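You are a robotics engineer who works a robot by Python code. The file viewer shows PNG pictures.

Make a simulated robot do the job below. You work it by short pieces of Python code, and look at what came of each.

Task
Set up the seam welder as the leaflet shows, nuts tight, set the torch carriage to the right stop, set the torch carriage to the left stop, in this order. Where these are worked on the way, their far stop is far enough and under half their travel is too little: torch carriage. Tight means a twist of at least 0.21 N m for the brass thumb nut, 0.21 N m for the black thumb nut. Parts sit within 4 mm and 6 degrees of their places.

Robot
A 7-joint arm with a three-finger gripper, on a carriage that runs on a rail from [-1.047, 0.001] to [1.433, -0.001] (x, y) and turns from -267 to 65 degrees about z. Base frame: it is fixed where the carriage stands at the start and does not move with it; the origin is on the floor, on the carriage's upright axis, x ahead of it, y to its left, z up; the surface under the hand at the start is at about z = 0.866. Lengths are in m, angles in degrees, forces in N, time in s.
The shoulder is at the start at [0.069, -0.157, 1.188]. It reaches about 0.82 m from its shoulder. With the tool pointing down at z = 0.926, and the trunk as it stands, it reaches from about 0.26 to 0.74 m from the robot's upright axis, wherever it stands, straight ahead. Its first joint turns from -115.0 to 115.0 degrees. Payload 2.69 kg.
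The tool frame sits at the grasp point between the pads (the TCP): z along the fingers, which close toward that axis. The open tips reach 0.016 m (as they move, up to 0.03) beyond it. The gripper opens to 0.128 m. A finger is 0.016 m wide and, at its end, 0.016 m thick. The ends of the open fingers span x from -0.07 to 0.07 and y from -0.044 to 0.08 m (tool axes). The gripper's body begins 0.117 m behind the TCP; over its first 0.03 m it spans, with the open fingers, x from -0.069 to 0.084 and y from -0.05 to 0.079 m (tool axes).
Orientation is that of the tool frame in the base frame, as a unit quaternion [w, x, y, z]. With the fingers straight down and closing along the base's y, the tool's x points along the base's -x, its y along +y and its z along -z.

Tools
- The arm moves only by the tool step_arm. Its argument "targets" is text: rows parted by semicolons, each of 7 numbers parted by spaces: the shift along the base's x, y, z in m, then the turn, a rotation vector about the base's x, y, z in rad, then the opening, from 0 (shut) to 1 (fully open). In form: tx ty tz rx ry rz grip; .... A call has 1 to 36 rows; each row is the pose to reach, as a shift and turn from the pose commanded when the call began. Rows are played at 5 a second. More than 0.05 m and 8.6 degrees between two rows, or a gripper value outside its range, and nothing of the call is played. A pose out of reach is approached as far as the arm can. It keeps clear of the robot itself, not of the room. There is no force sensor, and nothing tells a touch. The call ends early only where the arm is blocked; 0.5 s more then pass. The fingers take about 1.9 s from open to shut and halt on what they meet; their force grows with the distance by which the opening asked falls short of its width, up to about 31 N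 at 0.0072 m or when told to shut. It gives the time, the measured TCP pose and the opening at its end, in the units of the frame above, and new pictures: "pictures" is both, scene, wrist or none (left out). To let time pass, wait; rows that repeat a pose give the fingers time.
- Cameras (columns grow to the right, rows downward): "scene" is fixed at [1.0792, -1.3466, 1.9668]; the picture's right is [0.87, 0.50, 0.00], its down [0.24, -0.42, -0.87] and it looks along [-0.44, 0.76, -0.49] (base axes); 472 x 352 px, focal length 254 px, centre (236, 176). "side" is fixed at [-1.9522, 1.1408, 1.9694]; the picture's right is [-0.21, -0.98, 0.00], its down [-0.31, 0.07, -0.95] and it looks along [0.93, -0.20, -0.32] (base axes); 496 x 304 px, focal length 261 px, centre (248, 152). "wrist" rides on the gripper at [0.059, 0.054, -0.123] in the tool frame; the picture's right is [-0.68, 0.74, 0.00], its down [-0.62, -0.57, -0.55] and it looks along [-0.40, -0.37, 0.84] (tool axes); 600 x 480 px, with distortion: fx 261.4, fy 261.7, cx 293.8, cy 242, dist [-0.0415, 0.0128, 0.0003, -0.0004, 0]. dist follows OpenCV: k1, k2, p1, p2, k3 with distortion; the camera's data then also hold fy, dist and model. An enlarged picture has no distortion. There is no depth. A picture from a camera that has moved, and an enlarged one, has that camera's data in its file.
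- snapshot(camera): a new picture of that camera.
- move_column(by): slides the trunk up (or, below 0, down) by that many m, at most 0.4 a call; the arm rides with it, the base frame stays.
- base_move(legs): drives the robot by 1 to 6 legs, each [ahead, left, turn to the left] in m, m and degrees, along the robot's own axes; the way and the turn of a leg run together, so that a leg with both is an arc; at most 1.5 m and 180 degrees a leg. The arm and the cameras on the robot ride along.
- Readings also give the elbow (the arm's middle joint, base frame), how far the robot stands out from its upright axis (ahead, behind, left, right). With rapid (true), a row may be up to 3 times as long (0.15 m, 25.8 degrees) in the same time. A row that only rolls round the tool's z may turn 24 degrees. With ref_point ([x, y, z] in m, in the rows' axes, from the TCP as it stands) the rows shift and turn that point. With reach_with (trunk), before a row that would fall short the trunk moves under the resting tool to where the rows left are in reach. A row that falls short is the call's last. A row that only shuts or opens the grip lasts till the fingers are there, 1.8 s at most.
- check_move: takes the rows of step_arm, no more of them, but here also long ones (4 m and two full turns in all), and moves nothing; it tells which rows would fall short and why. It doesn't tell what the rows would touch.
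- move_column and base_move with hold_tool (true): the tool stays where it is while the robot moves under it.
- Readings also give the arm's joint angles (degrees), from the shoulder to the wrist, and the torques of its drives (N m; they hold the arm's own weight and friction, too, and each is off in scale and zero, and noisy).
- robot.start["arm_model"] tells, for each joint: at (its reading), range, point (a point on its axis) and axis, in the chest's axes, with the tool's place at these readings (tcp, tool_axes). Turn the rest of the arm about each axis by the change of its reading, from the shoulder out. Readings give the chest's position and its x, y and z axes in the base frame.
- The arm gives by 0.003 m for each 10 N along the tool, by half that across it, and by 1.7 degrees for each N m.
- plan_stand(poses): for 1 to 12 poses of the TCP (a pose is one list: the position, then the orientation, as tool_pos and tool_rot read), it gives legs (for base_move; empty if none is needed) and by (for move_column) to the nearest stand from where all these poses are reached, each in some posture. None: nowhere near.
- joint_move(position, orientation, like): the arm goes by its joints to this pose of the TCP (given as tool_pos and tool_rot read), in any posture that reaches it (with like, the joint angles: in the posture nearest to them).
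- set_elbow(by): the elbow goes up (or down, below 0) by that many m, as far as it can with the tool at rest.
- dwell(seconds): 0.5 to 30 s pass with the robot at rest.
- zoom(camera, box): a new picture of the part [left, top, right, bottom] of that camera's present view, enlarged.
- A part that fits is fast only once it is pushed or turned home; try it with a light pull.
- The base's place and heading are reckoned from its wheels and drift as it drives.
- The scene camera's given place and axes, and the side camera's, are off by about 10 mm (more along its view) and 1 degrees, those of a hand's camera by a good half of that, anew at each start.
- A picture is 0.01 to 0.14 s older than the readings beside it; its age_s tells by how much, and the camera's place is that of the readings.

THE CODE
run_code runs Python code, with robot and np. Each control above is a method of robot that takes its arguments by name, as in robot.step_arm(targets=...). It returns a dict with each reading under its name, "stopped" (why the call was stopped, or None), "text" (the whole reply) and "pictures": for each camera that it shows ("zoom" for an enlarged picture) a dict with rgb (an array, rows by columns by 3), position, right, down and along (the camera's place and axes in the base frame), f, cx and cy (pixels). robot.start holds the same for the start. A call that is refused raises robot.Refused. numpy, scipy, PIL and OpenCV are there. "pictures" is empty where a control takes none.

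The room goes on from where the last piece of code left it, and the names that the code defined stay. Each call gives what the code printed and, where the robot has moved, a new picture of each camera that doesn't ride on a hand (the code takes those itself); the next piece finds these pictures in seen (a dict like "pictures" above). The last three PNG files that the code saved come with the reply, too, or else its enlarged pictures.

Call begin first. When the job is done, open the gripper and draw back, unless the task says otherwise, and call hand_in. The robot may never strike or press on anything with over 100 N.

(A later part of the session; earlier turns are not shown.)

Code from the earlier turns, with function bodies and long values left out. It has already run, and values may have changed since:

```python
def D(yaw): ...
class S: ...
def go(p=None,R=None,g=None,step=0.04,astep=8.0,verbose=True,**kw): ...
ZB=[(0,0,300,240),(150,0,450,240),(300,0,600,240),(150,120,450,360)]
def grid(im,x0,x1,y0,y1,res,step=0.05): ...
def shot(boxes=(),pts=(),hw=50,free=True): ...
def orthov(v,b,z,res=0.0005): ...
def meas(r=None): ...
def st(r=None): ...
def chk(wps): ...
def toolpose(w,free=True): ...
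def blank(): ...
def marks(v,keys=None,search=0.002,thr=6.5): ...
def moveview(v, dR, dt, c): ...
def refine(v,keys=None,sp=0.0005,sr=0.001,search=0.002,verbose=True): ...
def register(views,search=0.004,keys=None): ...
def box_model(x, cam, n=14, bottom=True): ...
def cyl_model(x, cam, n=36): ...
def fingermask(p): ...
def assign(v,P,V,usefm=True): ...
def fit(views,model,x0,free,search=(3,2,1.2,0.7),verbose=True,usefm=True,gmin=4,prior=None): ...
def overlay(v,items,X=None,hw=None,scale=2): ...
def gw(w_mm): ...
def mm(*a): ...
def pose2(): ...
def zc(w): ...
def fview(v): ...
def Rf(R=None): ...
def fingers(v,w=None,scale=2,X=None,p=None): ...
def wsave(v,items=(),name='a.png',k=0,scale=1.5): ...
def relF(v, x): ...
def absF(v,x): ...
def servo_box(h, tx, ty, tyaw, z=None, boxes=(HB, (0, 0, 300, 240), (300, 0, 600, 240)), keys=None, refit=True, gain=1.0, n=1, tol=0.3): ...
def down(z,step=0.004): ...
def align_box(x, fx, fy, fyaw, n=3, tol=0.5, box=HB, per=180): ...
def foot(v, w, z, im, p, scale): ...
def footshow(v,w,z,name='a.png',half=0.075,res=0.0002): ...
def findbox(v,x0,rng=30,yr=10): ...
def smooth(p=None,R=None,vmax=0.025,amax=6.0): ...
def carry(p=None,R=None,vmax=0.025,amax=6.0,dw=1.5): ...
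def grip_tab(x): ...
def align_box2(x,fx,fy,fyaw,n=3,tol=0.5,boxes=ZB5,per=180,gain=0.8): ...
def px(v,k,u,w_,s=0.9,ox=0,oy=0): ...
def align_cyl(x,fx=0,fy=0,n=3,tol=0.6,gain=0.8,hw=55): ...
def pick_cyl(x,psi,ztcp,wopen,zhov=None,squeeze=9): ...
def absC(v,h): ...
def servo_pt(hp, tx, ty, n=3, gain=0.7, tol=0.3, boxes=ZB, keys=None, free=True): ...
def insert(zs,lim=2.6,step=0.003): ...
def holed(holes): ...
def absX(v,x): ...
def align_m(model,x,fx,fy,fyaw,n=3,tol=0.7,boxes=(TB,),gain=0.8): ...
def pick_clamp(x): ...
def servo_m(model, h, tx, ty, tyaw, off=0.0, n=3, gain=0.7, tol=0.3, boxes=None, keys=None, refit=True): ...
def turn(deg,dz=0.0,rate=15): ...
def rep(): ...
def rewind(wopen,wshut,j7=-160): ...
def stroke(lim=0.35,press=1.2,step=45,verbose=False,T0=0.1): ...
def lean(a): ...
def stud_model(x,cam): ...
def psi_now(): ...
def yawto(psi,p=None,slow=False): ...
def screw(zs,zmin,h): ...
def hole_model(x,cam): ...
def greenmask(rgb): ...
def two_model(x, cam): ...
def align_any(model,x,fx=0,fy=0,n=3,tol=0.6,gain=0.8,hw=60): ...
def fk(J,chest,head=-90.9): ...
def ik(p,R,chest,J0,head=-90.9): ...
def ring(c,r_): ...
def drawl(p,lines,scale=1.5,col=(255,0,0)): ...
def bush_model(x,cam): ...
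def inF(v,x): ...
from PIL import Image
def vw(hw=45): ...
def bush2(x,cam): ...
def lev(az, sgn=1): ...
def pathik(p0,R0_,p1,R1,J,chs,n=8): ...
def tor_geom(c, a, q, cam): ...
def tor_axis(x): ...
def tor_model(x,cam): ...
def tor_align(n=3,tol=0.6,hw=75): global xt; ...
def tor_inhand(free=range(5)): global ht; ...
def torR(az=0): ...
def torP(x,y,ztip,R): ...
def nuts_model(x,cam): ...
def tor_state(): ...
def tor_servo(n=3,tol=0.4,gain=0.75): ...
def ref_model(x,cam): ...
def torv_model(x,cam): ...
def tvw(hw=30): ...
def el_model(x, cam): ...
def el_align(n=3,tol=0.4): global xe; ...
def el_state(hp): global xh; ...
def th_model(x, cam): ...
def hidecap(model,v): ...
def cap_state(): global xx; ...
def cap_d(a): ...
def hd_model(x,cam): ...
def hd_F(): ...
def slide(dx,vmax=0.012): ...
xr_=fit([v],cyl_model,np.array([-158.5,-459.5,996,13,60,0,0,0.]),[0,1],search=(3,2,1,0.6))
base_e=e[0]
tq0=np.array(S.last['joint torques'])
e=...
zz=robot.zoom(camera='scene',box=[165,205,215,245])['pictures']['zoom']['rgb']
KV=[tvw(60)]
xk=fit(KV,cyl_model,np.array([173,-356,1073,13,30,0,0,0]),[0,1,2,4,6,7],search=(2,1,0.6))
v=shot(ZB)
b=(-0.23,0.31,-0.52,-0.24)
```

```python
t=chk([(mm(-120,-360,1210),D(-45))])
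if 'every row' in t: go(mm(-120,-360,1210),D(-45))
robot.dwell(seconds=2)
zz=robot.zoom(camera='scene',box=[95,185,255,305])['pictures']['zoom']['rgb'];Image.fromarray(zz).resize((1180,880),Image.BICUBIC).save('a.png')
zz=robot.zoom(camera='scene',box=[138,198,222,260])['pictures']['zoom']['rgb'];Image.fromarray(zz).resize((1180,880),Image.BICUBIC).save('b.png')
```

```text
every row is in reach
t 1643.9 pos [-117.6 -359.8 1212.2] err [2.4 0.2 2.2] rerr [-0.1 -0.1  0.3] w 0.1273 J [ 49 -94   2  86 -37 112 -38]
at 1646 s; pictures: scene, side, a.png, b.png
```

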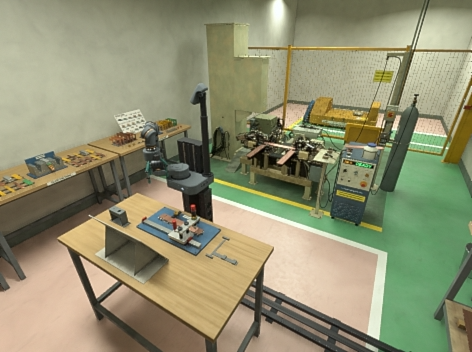

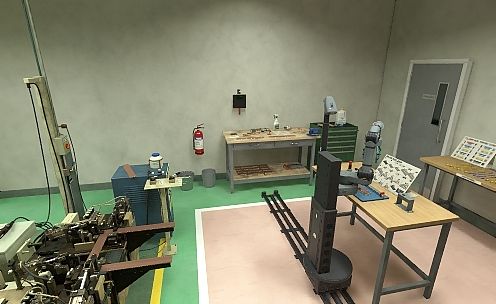

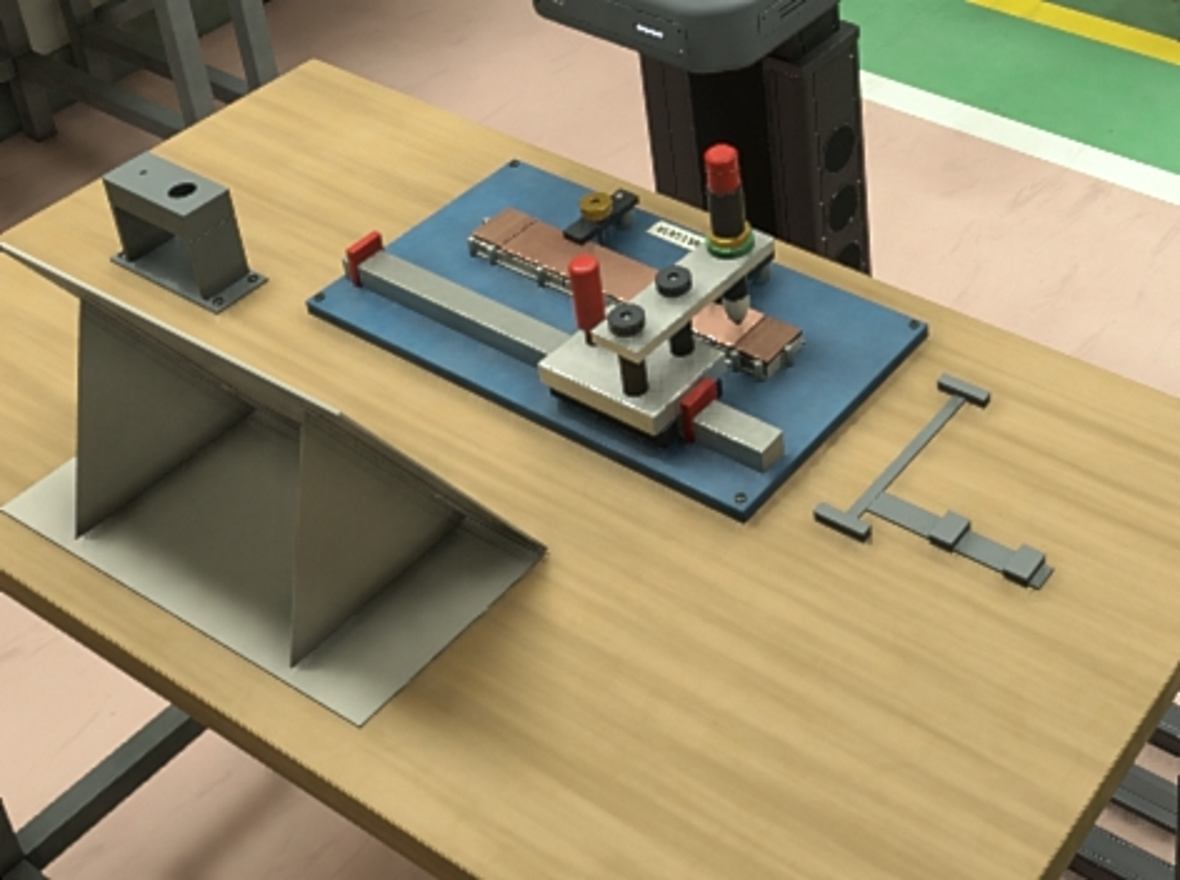

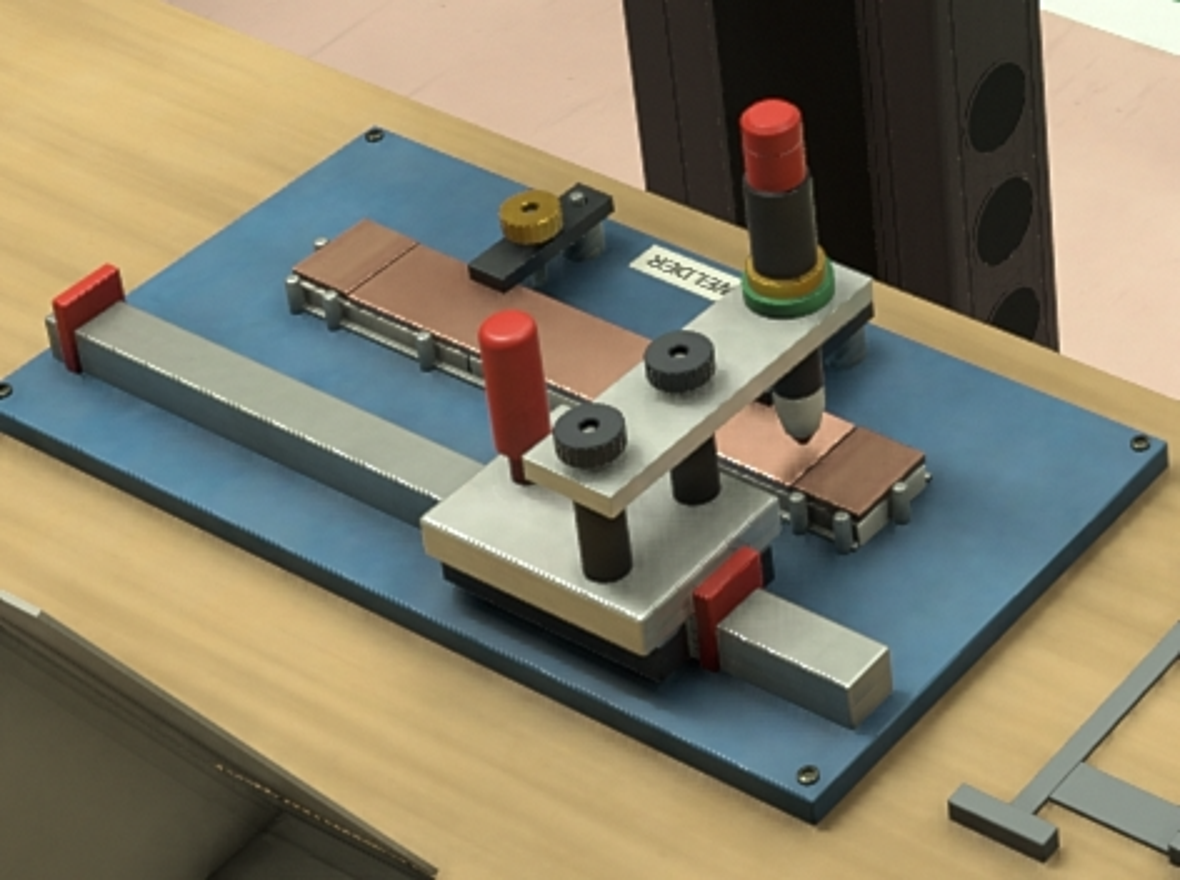

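Request:
hand_in()

```text
Handed in.
```

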